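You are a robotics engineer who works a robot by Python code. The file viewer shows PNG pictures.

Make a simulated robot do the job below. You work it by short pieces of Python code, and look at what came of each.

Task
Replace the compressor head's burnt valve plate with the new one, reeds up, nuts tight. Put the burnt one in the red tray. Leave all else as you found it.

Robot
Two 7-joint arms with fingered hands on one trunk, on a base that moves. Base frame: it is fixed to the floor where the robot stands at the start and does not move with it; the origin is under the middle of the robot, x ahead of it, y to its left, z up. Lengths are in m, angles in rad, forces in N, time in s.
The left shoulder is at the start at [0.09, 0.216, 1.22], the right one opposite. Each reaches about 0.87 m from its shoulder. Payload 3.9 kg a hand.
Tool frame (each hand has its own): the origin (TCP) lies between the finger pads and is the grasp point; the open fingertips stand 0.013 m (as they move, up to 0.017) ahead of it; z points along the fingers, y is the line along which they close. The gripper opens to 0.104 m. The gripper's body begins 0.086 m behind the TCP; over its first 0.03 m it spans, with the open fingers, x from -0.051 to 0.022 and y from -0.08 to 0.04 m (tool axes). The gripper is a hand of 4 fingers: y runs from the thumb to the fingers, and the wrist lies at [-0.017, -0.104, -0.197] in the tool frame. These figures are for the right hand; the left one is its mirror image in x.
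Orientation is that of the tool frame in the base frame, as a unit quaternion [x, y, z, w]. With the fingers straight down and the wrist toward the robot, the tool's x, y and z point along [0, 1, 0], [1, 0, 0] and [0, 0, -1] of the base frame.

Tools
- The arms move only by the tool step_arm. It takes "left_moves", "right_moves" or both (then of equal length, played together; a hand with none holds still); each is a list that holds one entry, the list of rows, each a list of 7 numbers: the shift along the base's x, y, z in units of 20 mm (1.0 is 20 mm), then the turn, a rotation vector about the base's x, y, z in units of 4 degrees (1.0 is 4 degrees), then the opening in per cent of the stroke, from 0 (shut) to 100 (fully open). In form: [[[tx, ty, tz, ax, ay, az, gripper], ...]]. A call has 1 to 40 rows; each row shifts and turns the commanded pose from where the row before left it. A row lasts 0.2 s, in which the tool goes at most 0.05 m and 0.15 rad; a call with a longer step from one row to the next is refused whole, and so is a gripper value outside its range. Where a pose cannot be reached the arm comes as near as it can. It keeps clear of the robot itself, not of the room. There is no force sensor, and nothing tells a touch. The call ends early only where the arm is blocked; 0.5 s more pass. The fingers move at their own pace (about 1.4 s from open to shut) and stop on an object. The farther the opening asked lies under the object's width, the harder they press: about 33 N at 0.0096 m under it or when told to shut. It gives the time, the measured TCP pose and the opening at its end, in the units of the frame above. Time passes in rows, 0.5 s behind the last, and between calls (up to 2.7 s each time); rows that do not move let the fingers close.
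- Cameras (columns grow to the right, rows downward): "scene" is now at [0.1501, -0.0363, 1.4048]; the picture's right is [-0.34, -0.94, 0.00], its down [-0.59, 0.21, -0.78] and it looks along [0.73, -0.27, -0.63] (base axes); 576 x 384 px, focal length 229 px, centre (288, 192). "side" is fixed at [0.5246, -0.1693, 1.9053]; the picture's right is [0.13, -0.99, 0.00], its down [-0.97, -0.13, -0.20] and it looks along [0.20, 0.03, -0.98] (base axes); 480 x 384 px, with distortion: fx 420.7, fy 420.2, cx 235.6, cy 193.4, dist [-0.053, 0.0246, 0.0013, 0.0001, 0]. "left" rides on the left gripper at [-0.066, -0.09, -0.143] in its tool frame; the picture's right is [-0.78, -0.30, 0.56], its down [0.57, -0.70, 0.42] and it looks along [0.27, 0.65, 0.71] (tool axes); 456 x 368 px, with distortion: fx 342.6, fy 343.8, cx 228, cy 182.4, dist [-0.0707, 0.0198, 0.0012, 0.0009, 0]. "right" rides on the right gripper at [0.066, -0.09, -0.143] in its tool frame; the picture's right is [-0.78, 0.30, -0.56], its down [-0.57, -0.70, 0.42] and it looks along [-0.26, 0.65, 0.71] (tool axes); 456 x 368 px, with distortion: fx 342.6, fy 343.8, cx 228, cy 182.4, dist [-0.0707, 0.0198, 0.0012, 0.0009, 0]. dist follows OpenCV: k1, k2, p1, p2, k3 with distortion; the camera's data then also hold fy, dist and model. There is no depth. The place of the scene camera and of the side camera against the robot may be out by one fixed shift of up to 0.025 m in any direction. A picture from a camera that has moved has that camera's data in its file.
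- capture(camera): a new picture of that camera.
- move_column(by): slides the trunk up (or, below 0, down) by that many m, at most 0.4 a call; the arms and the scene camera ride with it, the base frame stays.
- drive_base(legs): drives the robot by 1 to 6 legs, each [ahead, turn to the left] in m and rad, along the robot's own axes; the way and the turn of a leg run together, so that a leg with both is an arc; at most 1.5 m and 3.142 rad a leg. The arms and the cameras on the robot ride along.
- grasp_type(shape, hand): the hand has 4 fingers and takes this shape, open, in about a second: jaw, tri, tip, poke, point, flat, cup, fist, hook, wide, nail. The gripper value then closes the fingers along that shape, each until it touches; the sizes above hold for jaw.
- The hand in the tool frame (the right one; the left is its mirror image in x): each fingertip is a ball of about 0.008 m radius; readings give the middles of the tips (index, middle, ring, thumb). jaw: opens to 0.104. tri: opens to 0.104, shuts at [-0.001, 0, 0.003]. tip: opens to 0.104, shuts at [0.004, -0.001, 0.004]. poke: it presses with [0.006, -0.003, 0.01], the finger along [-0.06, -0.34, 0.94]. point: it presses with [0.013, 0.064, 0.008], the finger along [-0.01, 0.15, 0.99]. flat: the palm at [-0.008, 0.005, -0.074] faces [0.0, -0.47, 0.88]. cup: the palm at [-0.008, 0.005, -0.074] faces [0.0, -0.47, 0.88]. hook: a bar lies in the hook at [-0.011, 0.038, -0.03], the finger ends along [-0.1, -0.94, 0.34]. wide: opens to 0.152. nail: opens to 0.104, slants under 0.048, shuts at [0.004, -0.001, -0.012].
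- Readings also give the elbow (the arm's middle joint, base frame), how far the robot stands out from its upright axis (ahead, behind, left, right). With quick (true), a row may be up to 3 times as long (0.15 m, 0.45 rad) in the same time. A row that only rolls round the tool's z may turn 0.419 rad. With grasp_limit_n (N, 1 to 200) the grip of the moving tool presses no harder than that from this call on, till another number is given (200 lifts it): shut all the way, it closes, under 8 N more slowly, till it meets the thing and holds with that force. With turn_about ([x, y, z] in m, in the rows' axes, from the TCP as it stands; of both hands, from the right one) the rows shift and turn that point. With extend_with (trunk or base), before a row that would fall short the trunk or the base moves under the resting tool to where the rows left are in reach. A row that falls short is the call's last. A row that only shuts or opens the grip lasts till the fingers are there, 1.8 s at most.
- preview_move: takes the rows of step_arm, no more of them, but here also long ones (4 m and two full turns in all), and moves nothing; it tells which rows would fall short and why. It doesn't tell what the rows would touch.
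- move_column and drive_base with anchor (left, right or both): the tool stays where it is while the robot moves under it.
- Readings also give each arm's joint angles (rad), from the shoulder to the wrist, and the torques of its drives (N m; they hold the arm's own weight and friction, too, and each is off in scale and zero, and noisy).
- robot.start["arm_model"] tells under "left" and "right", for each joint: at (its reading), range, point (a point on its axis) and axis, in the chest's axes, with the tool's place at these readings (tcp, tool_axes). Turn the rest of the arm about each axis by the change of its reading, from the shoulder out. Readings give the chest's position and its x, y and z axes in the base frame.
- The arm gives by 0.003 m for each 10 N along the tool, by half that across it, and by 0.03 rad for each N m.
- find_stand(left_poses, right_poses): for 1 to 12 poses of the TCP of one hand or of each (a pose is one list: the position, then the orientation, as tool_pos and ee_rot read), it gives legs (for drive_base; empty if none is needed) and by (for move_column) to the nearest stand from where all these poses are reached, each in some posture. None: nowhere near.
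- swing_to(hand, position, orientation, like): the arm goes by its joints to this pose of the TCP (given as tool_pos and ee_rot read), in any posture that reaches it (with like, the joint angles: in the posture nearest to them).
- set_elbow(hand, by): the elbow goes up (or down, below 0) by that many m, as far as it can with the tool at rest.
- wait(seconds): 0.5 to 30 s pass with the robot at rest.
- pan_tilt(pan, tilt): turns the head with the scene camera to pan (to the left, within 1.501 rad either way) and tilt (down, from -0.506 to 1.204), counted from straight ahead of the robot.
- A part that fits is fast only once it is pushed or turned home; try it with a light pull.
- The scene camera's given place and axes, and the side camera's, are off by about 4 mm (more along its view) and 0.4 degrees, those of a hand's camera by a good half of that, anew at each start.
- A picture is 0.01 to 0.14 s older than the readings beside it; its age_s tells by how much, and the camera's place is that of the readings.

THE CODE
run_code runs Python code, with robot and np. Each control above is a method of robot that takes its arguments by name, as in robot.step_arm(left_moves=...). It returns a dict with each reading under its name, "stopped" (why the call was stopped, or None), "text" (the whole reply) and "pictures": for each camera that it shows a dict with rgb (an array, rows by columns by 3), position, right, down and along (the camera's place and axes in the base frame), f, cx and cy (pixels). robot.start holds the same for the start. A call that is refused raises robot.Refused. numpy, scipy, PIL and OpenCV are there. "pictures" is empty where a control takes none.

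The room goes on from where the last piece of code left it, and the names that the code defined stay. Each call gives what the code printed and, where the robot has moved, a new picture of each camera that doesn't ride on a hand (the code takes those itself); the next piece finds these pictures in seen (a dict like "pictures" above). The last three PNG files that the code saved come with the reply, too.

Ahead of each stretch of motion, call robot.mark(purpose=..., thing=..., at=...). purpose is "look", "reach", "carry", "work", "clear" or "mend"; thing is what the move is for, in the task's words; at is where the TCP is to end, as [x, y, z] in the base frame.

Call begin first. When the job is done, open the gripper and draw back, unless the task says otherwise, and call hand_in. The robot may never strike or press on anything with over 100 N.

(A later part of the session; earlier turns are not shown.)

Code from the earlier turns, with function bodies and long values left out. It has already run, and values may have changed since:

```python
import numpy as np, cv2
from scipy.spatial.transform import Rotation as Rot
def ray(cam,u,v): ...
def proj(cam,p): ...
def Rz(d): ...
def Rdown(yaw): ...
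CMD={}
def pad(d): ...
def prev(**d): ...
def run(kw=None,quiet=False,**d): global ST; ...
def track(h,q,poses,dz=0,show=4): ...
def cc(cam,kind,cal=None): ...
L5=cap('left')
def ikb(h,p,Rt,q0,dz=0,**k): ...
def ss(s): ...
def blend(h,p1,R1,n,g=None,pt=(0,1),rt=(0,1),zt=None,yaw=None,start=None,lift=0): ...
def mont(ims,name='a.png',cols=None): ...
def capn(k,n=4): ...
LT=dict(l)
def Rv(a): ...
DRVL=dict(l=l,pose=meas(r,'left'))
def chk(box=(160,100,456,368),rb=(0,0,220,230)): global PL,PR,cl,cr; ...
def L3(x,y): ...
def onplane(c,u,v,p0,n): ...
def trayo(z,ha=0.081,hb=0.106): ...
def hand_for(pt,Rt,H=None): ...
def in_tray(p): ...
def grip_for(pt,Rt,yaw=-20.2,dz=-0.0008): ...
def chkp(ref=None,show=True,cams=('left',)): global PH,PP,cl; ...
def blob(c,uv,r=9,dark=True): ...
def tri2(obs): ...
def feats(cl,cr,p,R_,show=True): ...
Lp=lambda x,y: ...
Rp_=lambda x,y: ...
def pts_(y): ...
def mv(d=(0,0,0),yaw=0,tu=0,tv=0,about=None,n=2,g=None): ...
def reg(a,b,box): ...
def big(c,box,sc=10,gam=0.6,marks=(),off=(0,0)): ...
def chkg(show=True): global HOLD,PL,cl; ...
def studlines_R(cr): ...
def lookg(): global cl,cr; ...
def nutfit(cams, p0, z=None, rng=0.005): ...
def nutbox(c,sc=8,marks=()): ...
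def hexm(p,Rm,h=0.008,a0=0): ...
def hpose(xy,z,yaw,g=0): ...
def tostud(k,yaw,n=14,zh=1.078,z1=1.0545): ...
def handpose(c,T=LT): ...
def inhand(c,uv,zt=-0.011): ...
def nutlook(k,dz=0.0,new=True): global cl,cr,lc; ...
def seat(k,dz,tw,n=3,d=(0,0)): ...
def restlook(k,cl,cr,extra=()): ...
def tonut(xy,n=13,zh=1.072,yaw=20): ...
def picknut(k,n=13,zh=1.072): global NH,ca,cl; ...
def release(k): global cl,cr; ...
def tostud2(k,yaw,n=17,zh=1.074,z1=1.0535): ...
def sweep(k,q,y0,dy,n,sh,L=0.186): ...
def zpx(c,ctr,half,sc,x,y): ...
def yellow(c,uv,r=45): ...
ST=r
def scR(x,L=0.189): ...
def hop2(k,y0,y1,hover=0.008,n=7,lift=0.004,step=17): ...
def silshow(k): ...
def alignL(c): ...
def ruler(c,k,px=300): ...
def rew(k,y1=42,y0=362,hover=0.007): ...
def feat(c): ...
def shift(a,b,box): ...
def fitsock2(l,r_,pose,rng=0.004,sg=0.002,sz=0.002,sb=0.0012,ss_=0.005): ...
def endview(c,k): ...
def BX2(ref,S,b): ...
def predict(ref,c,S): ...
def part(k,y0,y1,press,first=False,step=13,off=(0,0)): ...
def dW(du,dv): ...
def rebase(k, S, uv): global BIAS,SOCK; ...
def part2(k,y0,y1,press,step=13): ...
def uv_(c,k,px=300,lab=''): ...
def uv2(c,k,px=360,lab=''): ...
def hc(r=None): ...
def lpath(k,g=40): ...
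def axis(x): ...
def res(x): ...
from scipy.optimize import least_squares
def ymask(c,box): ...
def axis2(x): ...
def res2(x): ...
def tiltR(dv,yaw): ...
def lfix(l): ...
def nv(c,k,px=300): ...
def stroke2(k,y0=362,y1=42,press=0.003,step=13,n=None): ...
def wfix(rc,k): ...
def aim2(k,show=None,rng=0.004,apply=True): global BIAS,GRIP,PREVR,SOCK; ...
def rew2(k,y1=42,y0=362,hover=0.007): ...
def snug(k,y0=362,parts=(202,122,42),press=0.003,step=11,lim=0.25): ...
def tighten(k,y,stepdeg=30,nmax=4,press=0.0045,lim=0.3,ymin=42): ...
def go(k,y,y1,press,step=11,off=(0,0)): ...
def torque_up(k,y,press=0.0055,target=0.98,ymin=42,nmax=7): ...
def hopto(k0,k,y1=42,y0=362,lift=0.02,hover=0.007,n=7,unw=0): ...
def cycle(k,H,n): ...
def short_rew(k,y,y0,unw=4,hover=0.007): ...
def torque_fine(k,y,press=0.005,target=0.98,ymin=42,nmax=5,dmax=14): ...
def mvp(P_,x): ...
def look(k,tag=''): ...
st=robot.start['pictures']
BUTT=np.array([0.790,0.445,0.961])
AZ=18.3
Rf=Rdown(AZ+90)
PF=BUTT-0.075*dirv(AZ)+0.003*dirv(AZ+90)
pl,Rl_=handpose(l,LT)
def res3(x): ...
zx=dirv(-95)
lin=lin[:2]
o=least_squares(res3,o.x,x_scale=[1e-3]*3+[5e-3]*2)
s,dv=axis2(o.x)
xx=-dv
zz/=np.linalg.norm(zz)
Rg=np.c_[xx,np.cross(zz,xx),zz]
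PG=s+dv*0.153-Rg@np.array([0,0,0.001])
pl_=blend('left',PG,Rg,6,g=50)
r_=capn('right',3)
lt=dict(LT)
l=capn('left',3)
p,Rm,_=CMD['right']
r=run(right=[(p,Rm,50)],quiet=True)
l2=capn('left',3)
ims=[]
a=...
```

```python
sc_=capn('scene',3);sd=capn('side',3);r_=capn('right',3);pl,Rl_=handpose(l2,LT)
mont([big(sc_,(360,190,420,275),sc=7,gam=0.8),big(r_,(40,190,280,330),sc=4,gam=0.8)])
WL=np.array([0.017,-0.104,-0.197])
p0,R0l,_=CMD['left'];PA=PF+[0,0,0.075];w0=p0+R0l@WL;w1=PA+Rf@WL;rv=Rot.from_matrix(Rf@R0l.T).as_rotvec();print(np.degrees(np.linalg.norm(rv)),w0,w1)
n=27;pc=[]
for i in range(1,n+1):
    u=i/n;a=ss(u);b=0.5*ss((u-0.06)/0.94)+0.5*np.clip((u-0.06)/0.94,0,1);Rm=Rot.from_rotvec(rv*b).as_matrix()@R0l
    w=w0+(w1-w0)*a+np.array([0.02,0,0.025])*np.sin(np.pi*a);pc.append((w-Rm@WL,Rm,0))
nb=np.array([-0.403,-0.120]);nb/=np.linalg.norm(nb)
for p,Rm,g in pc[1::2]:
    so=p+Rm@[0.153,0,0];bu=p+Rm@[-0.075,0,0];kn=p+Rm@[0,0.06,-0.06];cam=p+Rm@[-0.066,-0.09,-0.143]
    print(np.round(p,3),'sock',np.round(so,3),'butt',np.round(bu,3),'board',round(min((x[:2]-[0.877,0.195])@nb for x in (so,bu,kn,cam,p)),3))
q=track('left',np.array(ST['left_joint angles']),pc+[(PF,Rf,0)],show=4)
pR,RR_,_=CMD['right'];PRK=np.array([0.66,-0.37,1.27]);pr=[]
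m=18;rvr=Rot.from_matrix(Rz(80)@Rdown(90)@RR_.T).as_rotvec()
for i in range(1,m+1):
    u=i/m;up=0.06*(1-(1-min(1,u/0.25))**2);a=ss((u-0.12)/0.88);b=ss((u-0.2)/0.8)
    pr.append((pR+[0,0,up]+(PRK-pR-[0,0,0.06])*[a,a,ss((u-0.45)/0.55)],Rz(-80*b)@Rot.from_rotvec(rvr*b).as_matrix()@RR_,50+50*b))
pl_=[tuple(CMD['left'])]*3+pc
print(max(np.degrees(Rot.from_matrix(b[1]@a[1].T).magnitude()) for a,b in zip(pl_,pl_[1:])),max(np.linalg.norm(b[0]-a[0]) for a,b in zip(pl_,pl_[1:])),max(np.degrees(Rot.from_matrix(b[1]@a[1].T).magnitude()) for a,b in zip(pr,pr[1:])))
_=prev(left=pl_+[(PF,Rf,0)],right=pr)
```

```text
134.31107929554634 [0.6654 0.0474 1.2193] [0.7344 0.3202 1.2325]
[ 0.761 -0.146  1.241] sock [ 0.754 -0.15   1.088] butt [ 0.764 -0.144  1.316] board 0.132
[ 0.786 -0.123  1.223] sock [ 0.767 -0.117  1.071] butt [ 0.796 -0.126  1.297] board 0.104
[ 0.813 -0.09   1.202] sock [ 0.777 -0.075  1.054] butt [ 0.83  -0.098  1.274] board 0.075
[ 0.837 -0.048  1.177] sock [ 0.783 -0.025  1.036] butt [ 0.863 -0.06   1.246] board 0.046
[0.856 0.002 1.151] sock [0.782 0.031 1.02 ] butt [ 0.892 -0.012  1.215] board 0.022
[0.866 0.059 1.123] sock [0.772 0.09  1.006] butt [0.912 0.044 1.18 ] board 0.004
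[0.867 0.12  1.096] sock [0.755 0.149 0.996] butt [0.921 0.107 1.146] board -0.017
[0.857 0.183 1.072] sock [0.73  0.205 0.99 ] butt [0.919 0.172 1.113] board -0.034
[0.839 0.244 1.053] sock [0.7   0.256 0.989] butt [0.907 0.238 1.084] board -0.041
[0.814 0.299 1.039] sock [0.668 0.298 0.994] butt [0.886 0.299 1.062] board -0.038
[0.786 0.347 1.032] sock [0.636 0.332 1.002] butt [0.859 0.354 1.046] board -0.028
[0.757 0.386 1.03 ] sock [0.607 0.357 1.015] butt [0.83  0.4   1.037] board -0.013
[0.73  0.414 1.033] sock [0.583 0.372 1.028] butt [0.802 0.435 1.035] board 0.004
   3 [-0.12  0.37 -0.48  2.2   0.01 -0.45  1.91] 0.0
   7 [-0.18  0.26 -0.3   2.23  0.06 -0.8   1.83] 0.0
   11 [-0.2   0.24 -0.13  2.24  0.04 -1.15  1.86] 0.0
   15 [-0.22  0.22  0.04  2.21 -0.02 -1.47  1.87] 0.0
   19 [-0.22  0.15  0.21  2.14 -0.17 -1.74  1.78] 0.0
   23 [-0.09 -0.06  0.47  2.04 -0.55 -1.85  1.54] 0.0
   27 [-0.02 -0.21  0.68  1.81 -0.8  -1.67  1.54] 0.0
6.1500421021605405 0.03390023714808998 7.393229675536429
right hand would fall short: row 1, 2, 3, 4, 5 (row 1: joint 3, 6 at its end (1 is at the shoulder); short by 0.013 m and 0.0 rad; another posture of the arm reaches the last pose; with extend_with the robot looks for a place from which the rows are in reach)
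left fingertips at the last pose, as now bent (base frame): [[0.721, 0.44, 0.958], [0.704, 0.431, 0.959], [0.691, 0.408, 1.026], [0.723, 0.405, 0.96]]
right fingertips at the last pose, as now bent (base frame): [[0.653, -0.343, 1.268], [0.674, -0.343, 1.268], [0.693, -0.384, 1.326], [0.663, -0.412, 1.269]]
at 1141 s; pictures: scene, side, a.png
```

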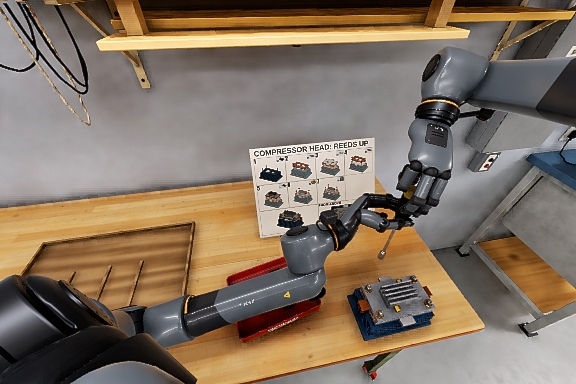

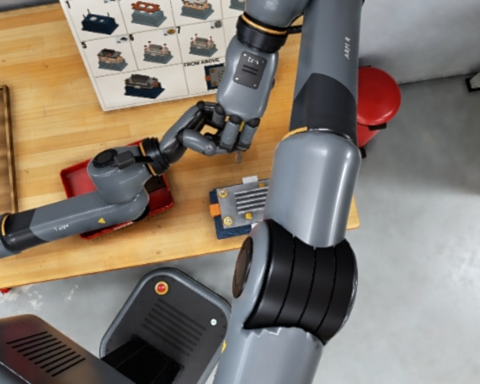

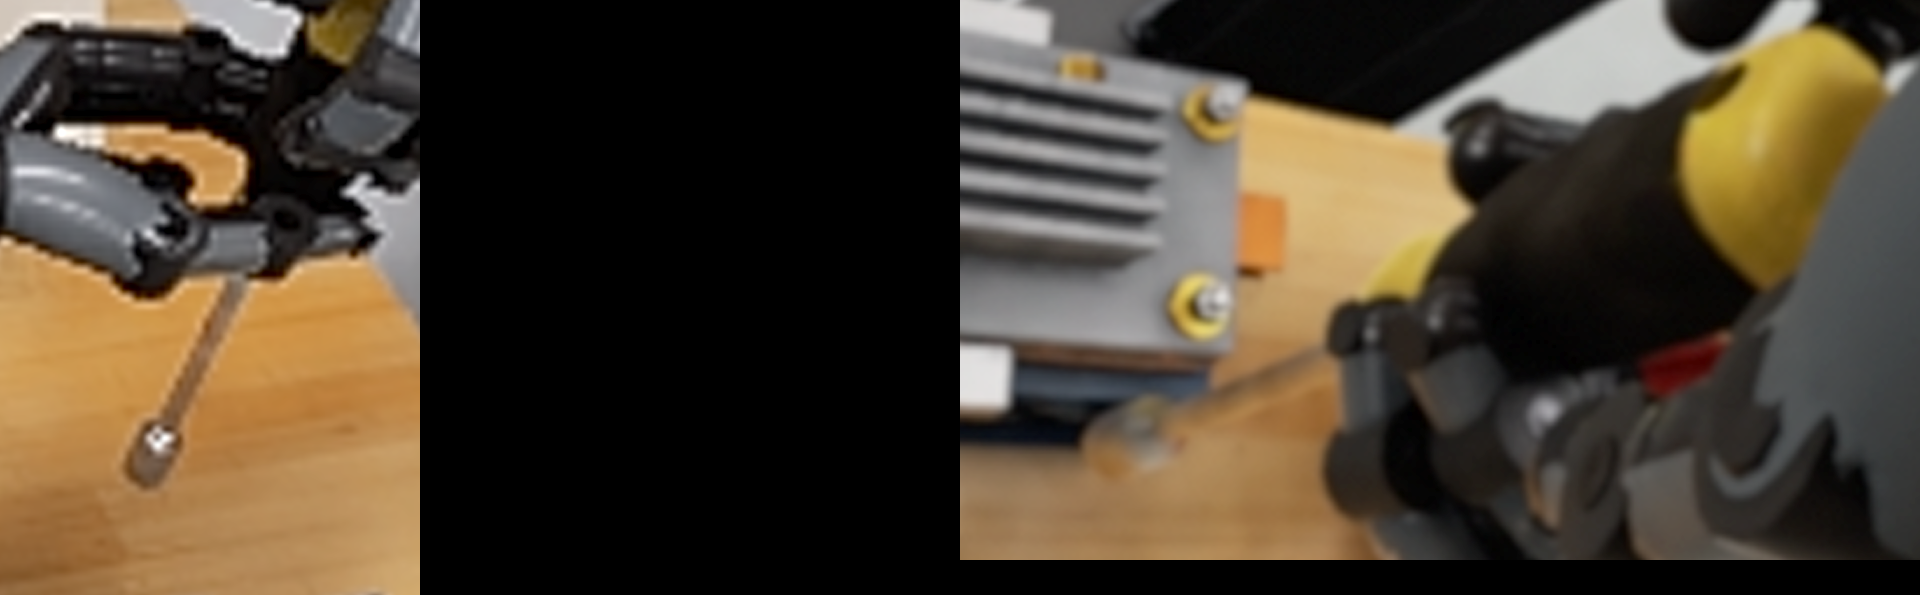

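```python
B0=np.array([0.877,0.195,0.9385]);B1=np.array([0.997,-0.208,0.9385]);eb=(B1-B0)/np.linalg.norm(B1-B0)
def hitp(c,uv,P0,n):
    o,d=ray(c,*uv);return o+d*((P0-o)@n)/(d@n)
TL=hitp(sc_,(250,150.5),B0,eb);TR=hitp(sc_,(374.5,138.5),B1,eb);print(TL,TR,proj(sc_,np.array([B0,B1])))
up=(TL-B0+TR-B1);up/=np.linalg.norm(up);NB=np.cross(eb,up);NB*=np.sign(-NB[0]);print('lean',np.degrees(np.arccos(up[2])),NB)
# the driver in the left hand
so_w,e_=tri2([(sc_,(381,257.5)),(r_,(78,302)),(l2,(27,374))]);print(so_w,e_,np.round(Rl_.T@(so_w-pl)*1e3,1))
def carry(bx,bz,cor,n=28,zend=0.085):
    p0,R0l,_=CMD['left'];PA=PF+[0,0,zend];w0=p0+R0l@WL;w1=PA+Rf@WL;rv=Rot.from_matrix(Rf@R0l.T).as_rotvec();pc=[]
    for i in range(1,n+1):
        u=i/n;a=ss(u);v=np.clip((u-0.08)/0.92,0,1);b=0.5*ss(v)+0.5*v;Rm=Rot.from_rotvec(np.array([0,1.,0])*np.radians(cor)*np.sin(np.pi*b)).as_matrix()@Rot.from_rotvec(rv*b).as_matrix()@R0l
        w=w0+(w1-w0)*a+np.array([bx,0,bz])*np.sin(np.pi*a);pc.append((w-Rm@WL,Rm,0))
    return pc
def clear(pc):
    pts=np.array([[0.153,0,0],[-0.075,0,0],[0,0.06,-0.06],[-0.066,-0.09,-0.143],[0,0,0.012]])
    P_=np.array([p+pts@Rm.T for p,Rm,g in pc]).reshape(-1,3);return round(((P_-B0)@NB).min(),3),round(P_[:,2].min(),3)
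q0=np.array(ST['left_joint angles'])
for bx,bz,cor in ((0.02,0.025,0),(0.01,0.06,0),(0.015,0.07,12),(0.02,0.08,20),(0.0,0.05,10)):
    pc=carry(bx,bz,cor);q=q0;mx=np.zeros(7);mn=np.zeros(7);w=0
    for p,Rm,g in pc: q,e=ikb('left',p,Rm,q,iters=25);mx=np.maximum(mx,q);mn=np.minimum(mn,q);w=max(w,e)
    print(bx,bz,cor,clear(pc),round(w,4),np.round(mx,2),np.round(mn,2),round(max(np.degrees(Rot.from_matrix(b[1]@a[1].T).magnitude()) for a,b in zip(pc,pc[1:])),1))
```

```text
[1.0565 0.2484 1.1742] [ 1.1379 -0.166   1.2009] [[260.4573 237.5492]
 [373.896  221.4979]]
lean 33.86560457933704 [-0.7958 -0.237   0.5572]
[ 0.7508 -0.1511  1.0819] [np.float64(2.08), np.float64(1.02), np.float64(2.4)] [161.3   0.9 -11.1]
0.02 0.025 0 (np.float64(0.04), np.float64(0.996)) 0.0 [0.13 0.45 0.78 2.25 0.1  0.   2.14] [-0.22 -0.24 -0.58  0.   -0.93 -1.84  0.  ] 6.1
0.01 0.06 0 (np.float64(0.051), np.float64(1.021)) 0.0001 [0.13 0.45 0.78 2.34 0.09 0.   2.14] [-0.2  -0.24 -0.58  0.   -0.93 -1.85  0.  ] 6.1
0.015 0.07 12 (np.float64(0.061), np.float64(1.033)) 0.0306 [0.14 0.45 0.79 2.36 0.2  0.   2.14] [-0.28 -0.24 -0.58  0.   -0.94 -1.98  0.  ] 6.4
0.02 0.08 20 (np.float64(0.066), np.float64(1.034)) 0.0001 [0.   1.21 0.09 2.38 0.81 0.   2.71] [-0.64  0.   -0.58  0.   -0.2  -1.91  0.  ] 6.8
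0.0 0.05 10 (np.float64(0.059), np.float64(1.022)) 0.0001 [0.14 0.45 0.79 2.36 0.12 0.   2.14] [-0.27 -0.24 -0.58  0.   -0.94 -1.94  0.  ] 6.3
at 1141 s; pictures: none, as the robot has not moved
```

```python
Rf=Rdown(AZ+90)@Rot.from_euler('y',-4,degrees=True).as_matrix();PF[2]=0.9600
pc=carry(0.003,0.06,5,zend=0.07);print(clear(pc))
pl_=[tuple(CMD['left'])]*2+pc
pR,RR_,_=CMD['right'];PRK=np.array([0.66,-0.39,1.25]);pr=[];m=18;side_=RR_[:,0]*[1,1,0];side_/=np.linalg.norm(side_)
for i in range(1,m+1):
    u=i/m;s1=0.06*ss(u/0.3);a=ss((u-0.15)/0.85);b=ss((u-0.2)/0.8)
    pr.append((pR+side_*s1+(PRK-pR-side_*0.06)*a,Rz(-80*b)@Rot.from_rotvec(rvr*b).as_matrix()@RR_,52+48*b))
d_=pad(dict(left=pl_,right=pr))
print([np.round(Rq.T@(p+Rm@[-0.075,0,0]-q_-[0.001,-0.008,0])*1e3).astype(int).tolist() for (p,Rm,g),(q_,Rq,_) in list(zip(d_['left'],d_['right']))[:7]])
_=prev(left=pl_+[(PF,Rf,0)],right=pr)
```

```text
(np.float64(0.053), np.float64(1.008))
[[-9, 3, -30], [-22, 2, -28], [-42, 2, -29], [-69, 1, -30], [-97, -6, -26], [-125, -11, -19], [-155, -9, -11]]
every row is in reach
left fingertips at the last pose, as now bent (base frame): [[0.721, 0.44, 0.958], [0.704, 0.431, 0.957], [0.687, 0.407, 1.023], [0.723, 0.405, 0.959]]
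right fingertips at the last pose, as now bent (base frame): [[0.652, -0.363, 1.248], [0.673, -0.363, 1.248], [0.693, -0.404, 1.306], [0.663, -0.432, 1.249]]
at 1141 s; pictures: scene, side
```

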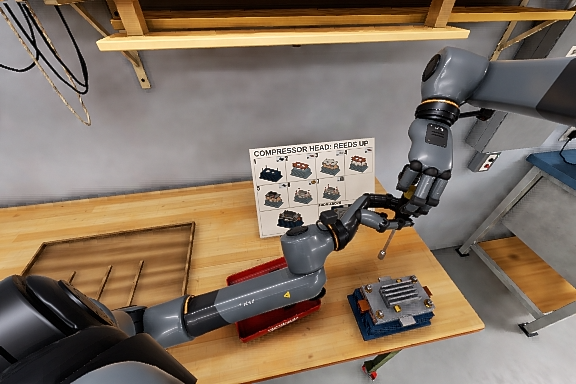

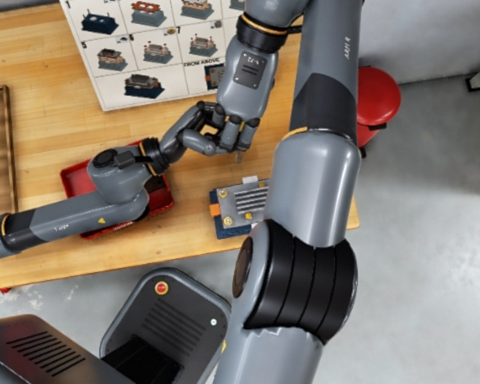

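```python
pl_=[tuple(CMD['left'])]*3+pc
robot.mark(purpose='carry',thing='nut driver',at=[float(x) for x in PF])
r=run(left=pl_,right=pr,quiet=True);print(r['stopped'],r['left_tool_pos'],r['left_width'],r['left_fingertips'],r['left_joint angles'])
l=capn('left',3);sc_=capn('scene',3);pl,Rl_=handpose(l,LT);print(pl-CMD['left'][0],np.degrees(Rot.from_matrix(Rl_@CMD['left'][1].T).as_rotvec()))
home=np.array([BUTT+(np.array([0.573,0.376,0.957])-BUTT)*t for t in np.linspace(0,1,20)]);wall=np.array([[0.548+0.359*t,0.327+0.113*t,0.965] for t in np.linspace(0,1,30)])
a=cv2.resize(l['rgb'],None,fx=2,fy=2,interpolation=cv2.INTER_CUBIC);b=cv2.resize(L5['rgb'],None,fx=2,fy=2,interpolation=cv2.INTER_CUBIC)
for im,c_ in ((a,l),(b,L5)):
    for q in proj(c_,home): cv2.circle(im,(int(q[0]*2),int(q[1]*2)),2,(0,255,0),-1)
    for q in proj(c_,wall): cv2.circle(im,(int(q[0]*2),int(q[1]*2)),2,(255,0,255),-1)
for q in proj(lt,np.array([[x_,0,0.001] for x_ in np.linspace(-0.075,0.153,20)])): cv2.circle(a,(int(q[0]*2),int(q[1]*2)),2,(0,255,255),-1)
mont([a,b])
```

```text
None [0.7194, 0.4221, 1.0308] 0.0166 [[-0.008, 0.0146, 0.0035], [0.0111, 0.0119, 0.0033], [0.03, -0.0039, -0.0651], [-0.0006, -0.0167, 0.0019]] [-0.63, 1.14, 0.037, 2.227, 0.637, -1.892, 2.731]
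[ 0.001  -0.0021  0.0028] [-0.0237 -0.0317 -0.1898]
at 1148 s; pictures: scene, side, a.png
```

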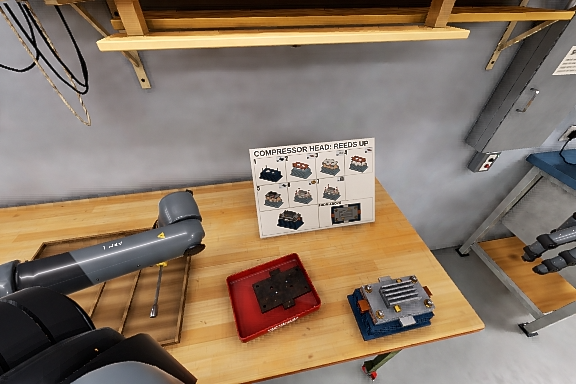

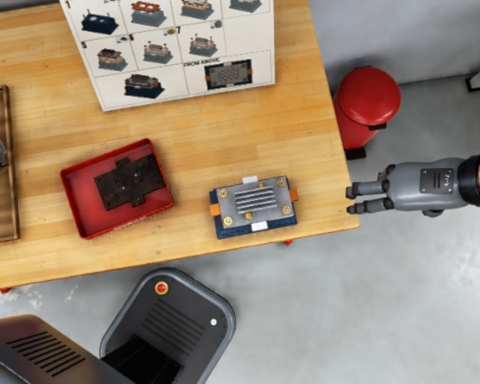

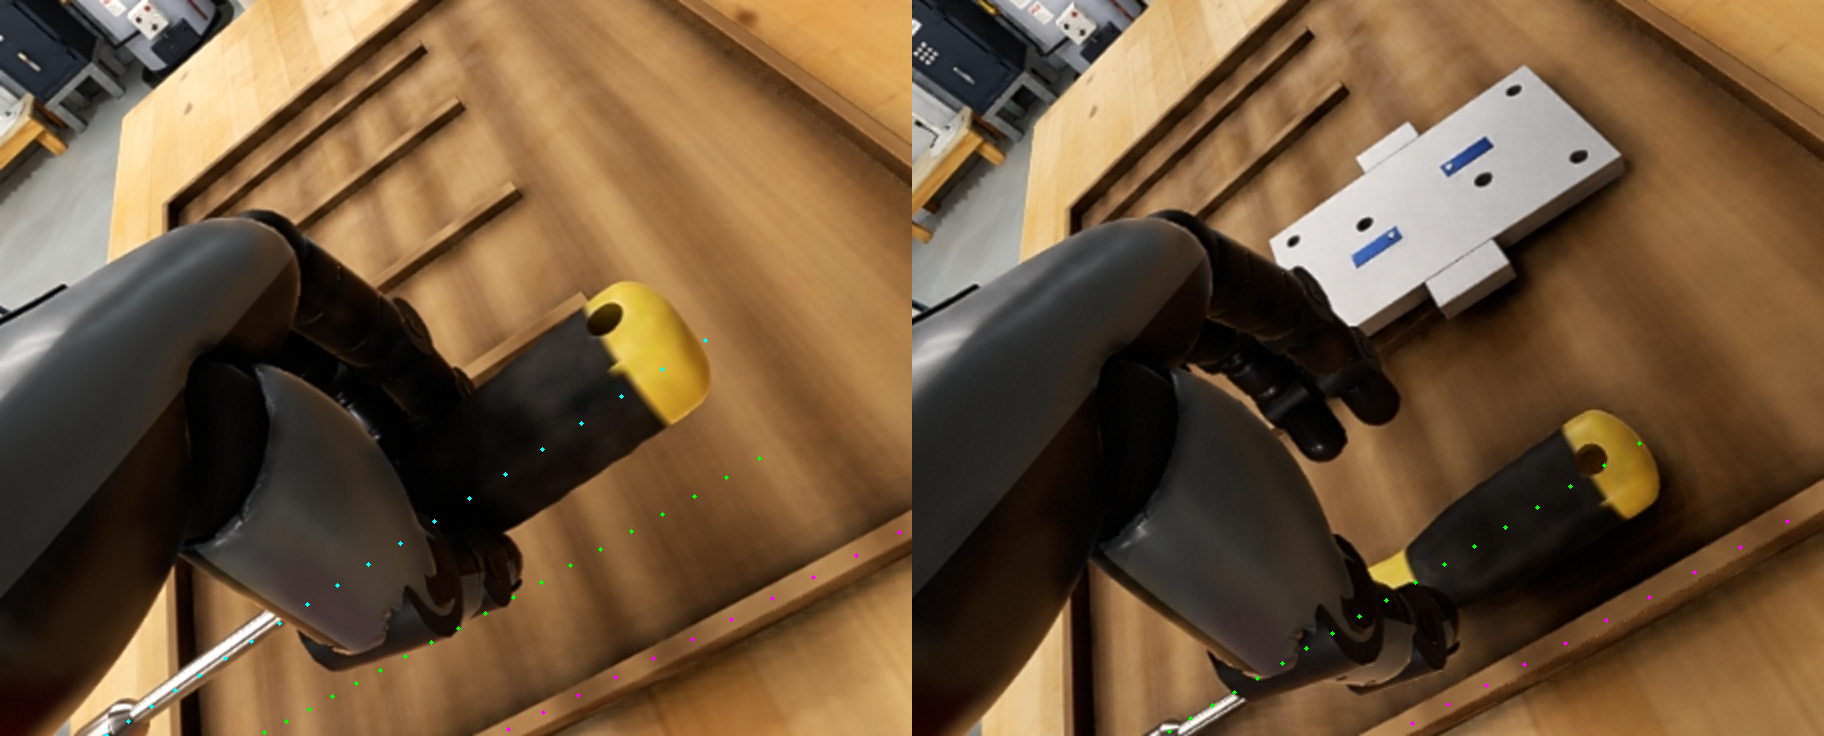

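```python
Rf=Rdown(AZ+90);P2=PF+[-0.001,0.001,0];P2[2]=0.9578
pl_=blend('left',P2,Rf,7,g=0,rt=(0,0.6))
r=run(left=pl_,quiet=True);print(r['stopped'],r['left_tool_pos'],r['left_width'],r['left_fingertips'],r['left_joint torques'])
l=capn('left',3);pl,Rl_=handpose(l,LT);print(pl)
a=cv2.resize(l['rgb'],None,fx=2,fy=2,interpolation=cv2.INTER_CUBIC)
for q in proj(l,home): cv2.circle(a,(int(q[0]*2),int(q[1]*2)),2,(0,255,0),-1)
for q in proj(l,wall): cv2.circle(a,(int(q[0]*2),int(q[1]*2)),2,(255,0,255),-1)
mont([a])
```

```text
None [0.718, 0.4235, 0.9592] 0.0168 [[-0.008, 0.0155, 0.0031], [0.0111, 0.0119, 0.0033], [0.03, -0.0039, -0.0651], [0.0008, -0.0174, 0.0025]] [1.05, 8.8, 3.93, 4.86, -0.92, -0.58, -0.03]
[0.7166 0.4245 0.9603]
at 1153 s; pictures: scene, side, a.png
```

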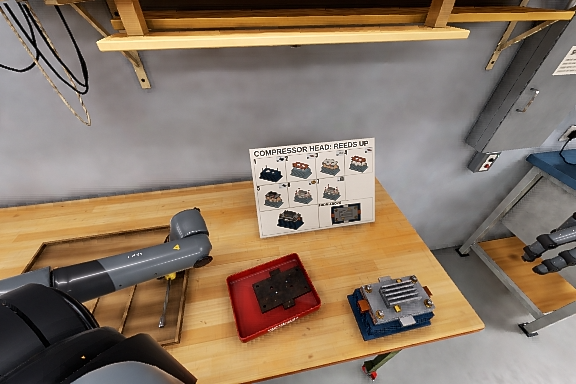

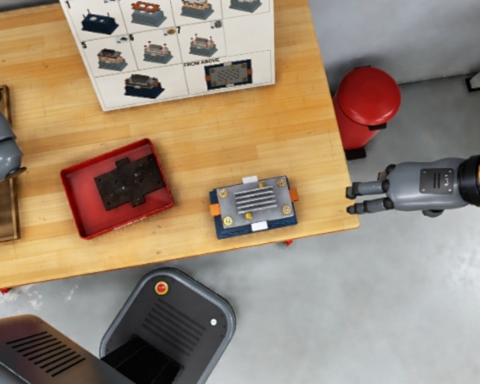

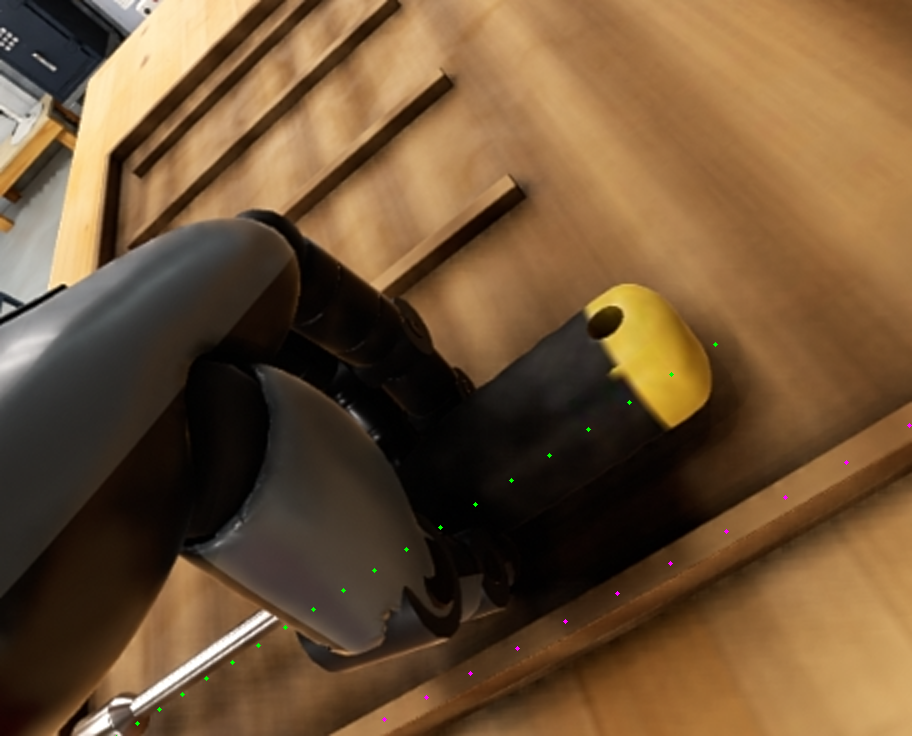

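```python
p,Rm,_=CMD['left'];PE=np.array([0.72,0.50,1.10]);pl_=[(p,Rm,24),(p,Rm,38),(p,Rm,38)];n=11
for i in range(1,n+1):
    u=i/n;c=ss(u/0.8);a=ss((u-0.3)/0.7);pl_.append((p+(PE-p)*[a,a,c],Rz(-28*a)@Rm,38+62*ss((u-0.35)/0.65)))
pv=prev(left=pl_)
if 'every row is in reach' in pv['text']:
    robot.mark(purpose='clear',thing='nut driver',at=[float(x) for x in PE])
    r=run(left=pl_,quiet=True);print(r['stopped'],r['left_tool_pos'],r['left_width'],r['right_width'])
    l=capn('left',3);sc_=capn('scene',4);sd=capn('side',4);r_=capn('right',3)
    a=cv2.resize(l['rgb'],None,fx=2,fy=2,interpolation=cv2.INTER_CUBIC)
    for q in proj(l,home): cv2.circle(a,(int(q[0]*2),int(q[1]*2)),2,(0,255,0),-1)
    mont([a,big(sc_,(60,215,240,360),sc=5,gam=0.9,marks=[proj(sc_,home)])])
    mont([big(sd,(195,160,310,250),sc=8,gam=0.9),big(cc(st['side'],'side'),(195,160,310,250),sc=8,gam=0.9)],'b.png')
    mont([big(sc_,(215,240,445,350),sc=4,gam=0.9),cv2.resize(r_['rgb'],None,fx=2,fy=2,interpolation=cv2.INTER_CUBIC)],'c.png')
```

```text
every row is in reach
left fingertips at the last pose, as now bent (base frame): [[0.731, 0.512, 1.098], [0.712, 0.512, 1.098], [0.69, 0.499, 1.166], [0.718, 0.481, 1.099]]
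None [0.7218, 0.4997, 1.1007] 0.1029 0.0965
at 1161 s; pictures: scene, side, a.png, b.png, c.png
```

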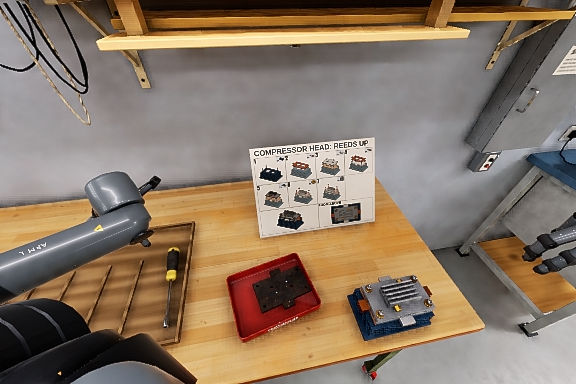

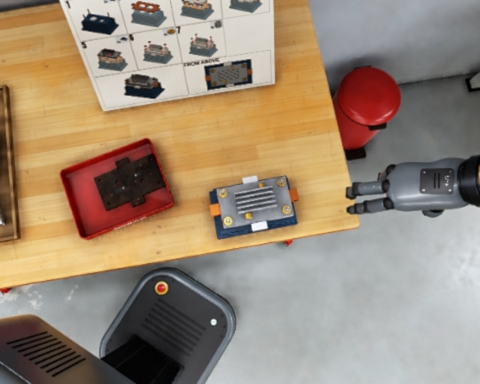

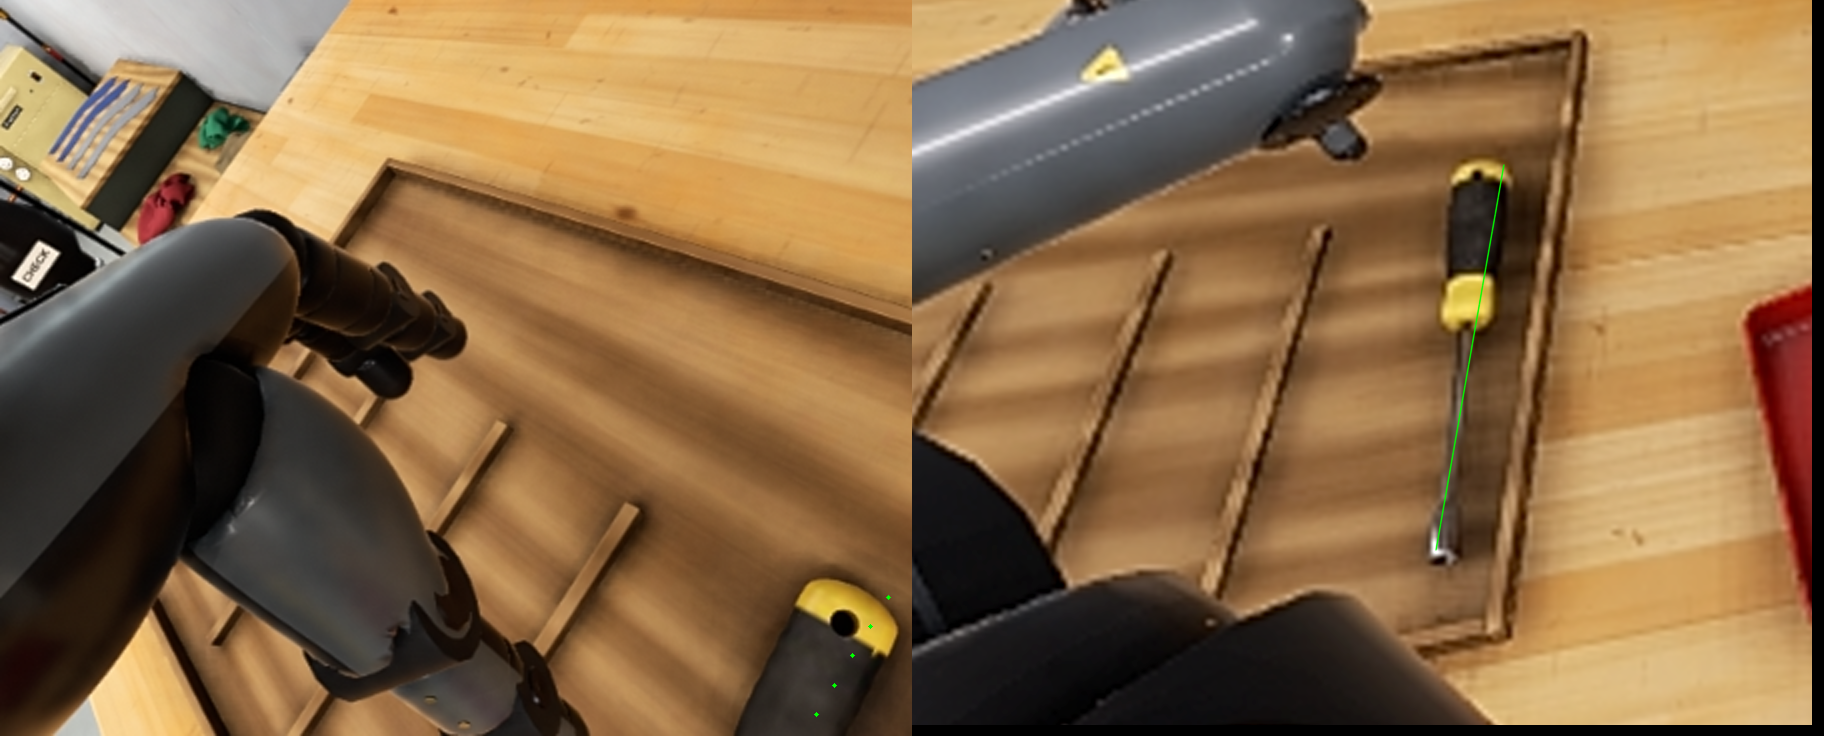

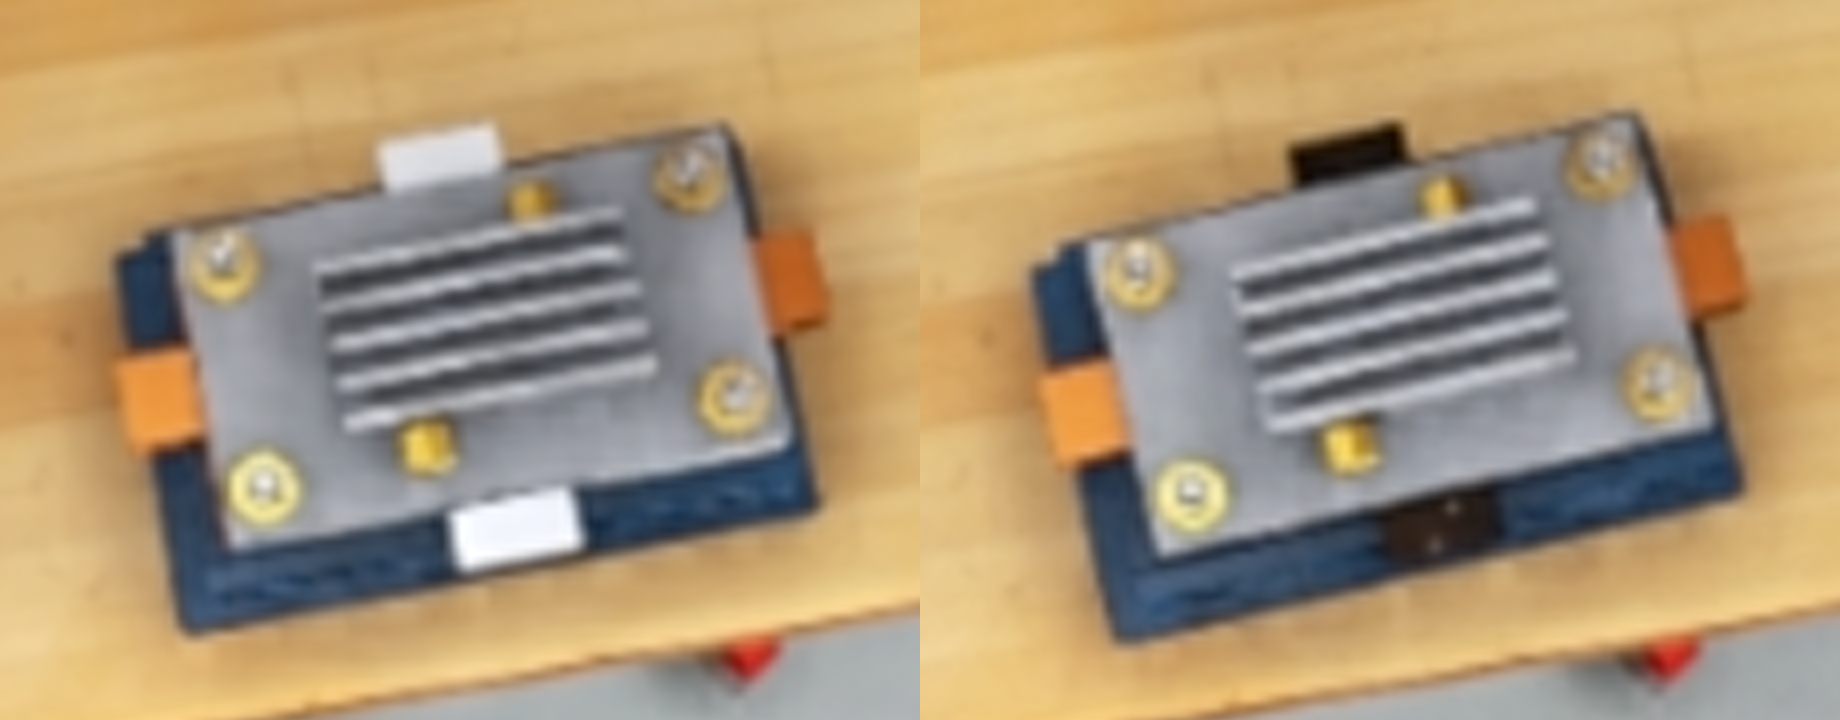

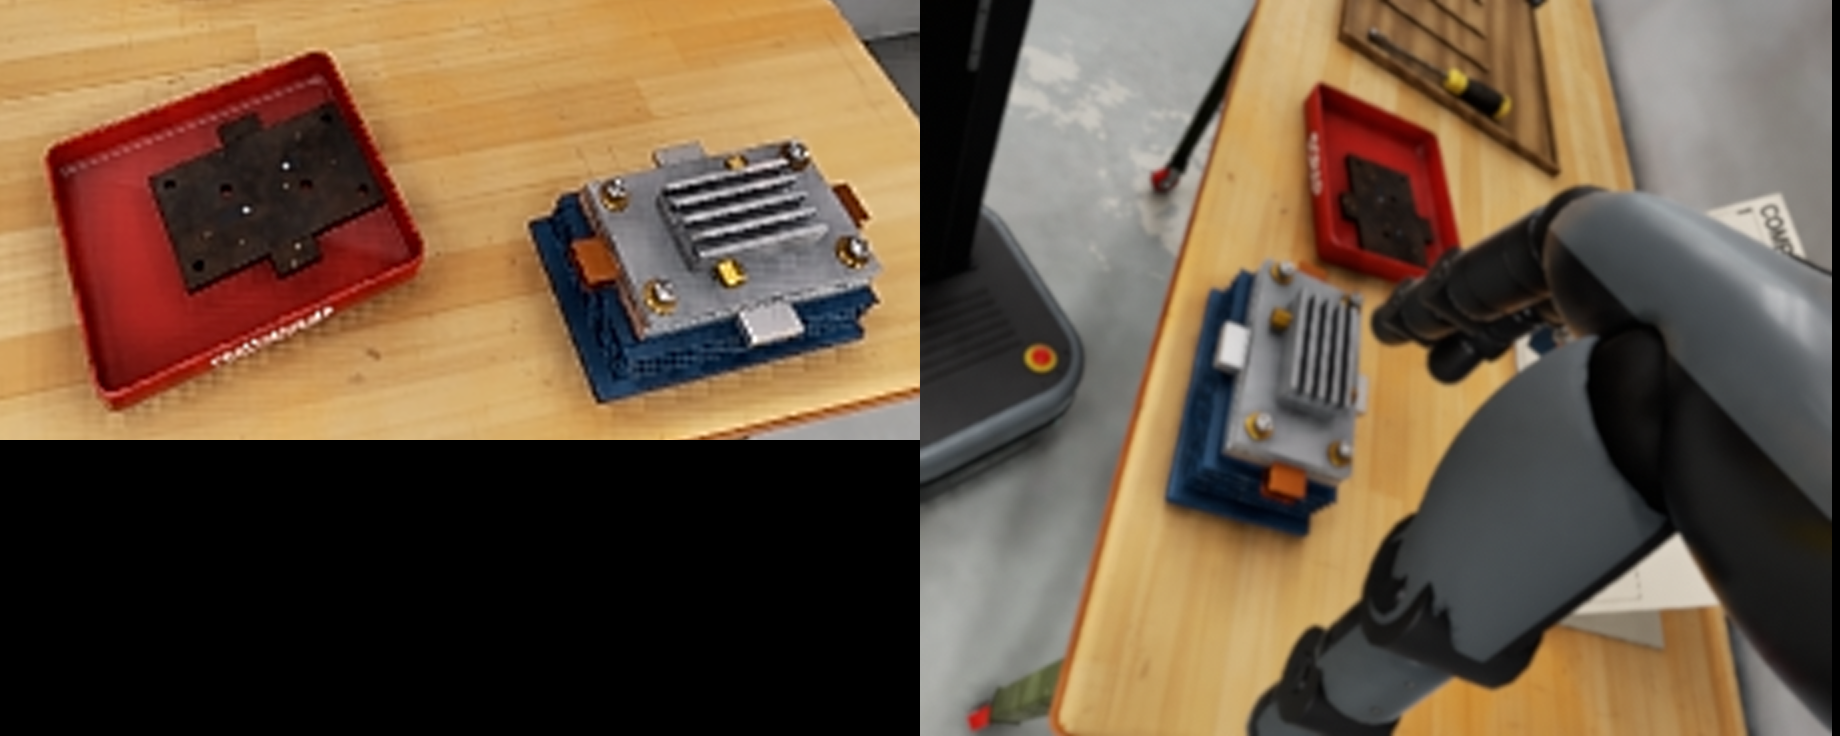

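Request:
hand_in()

```text
Handed in.
```

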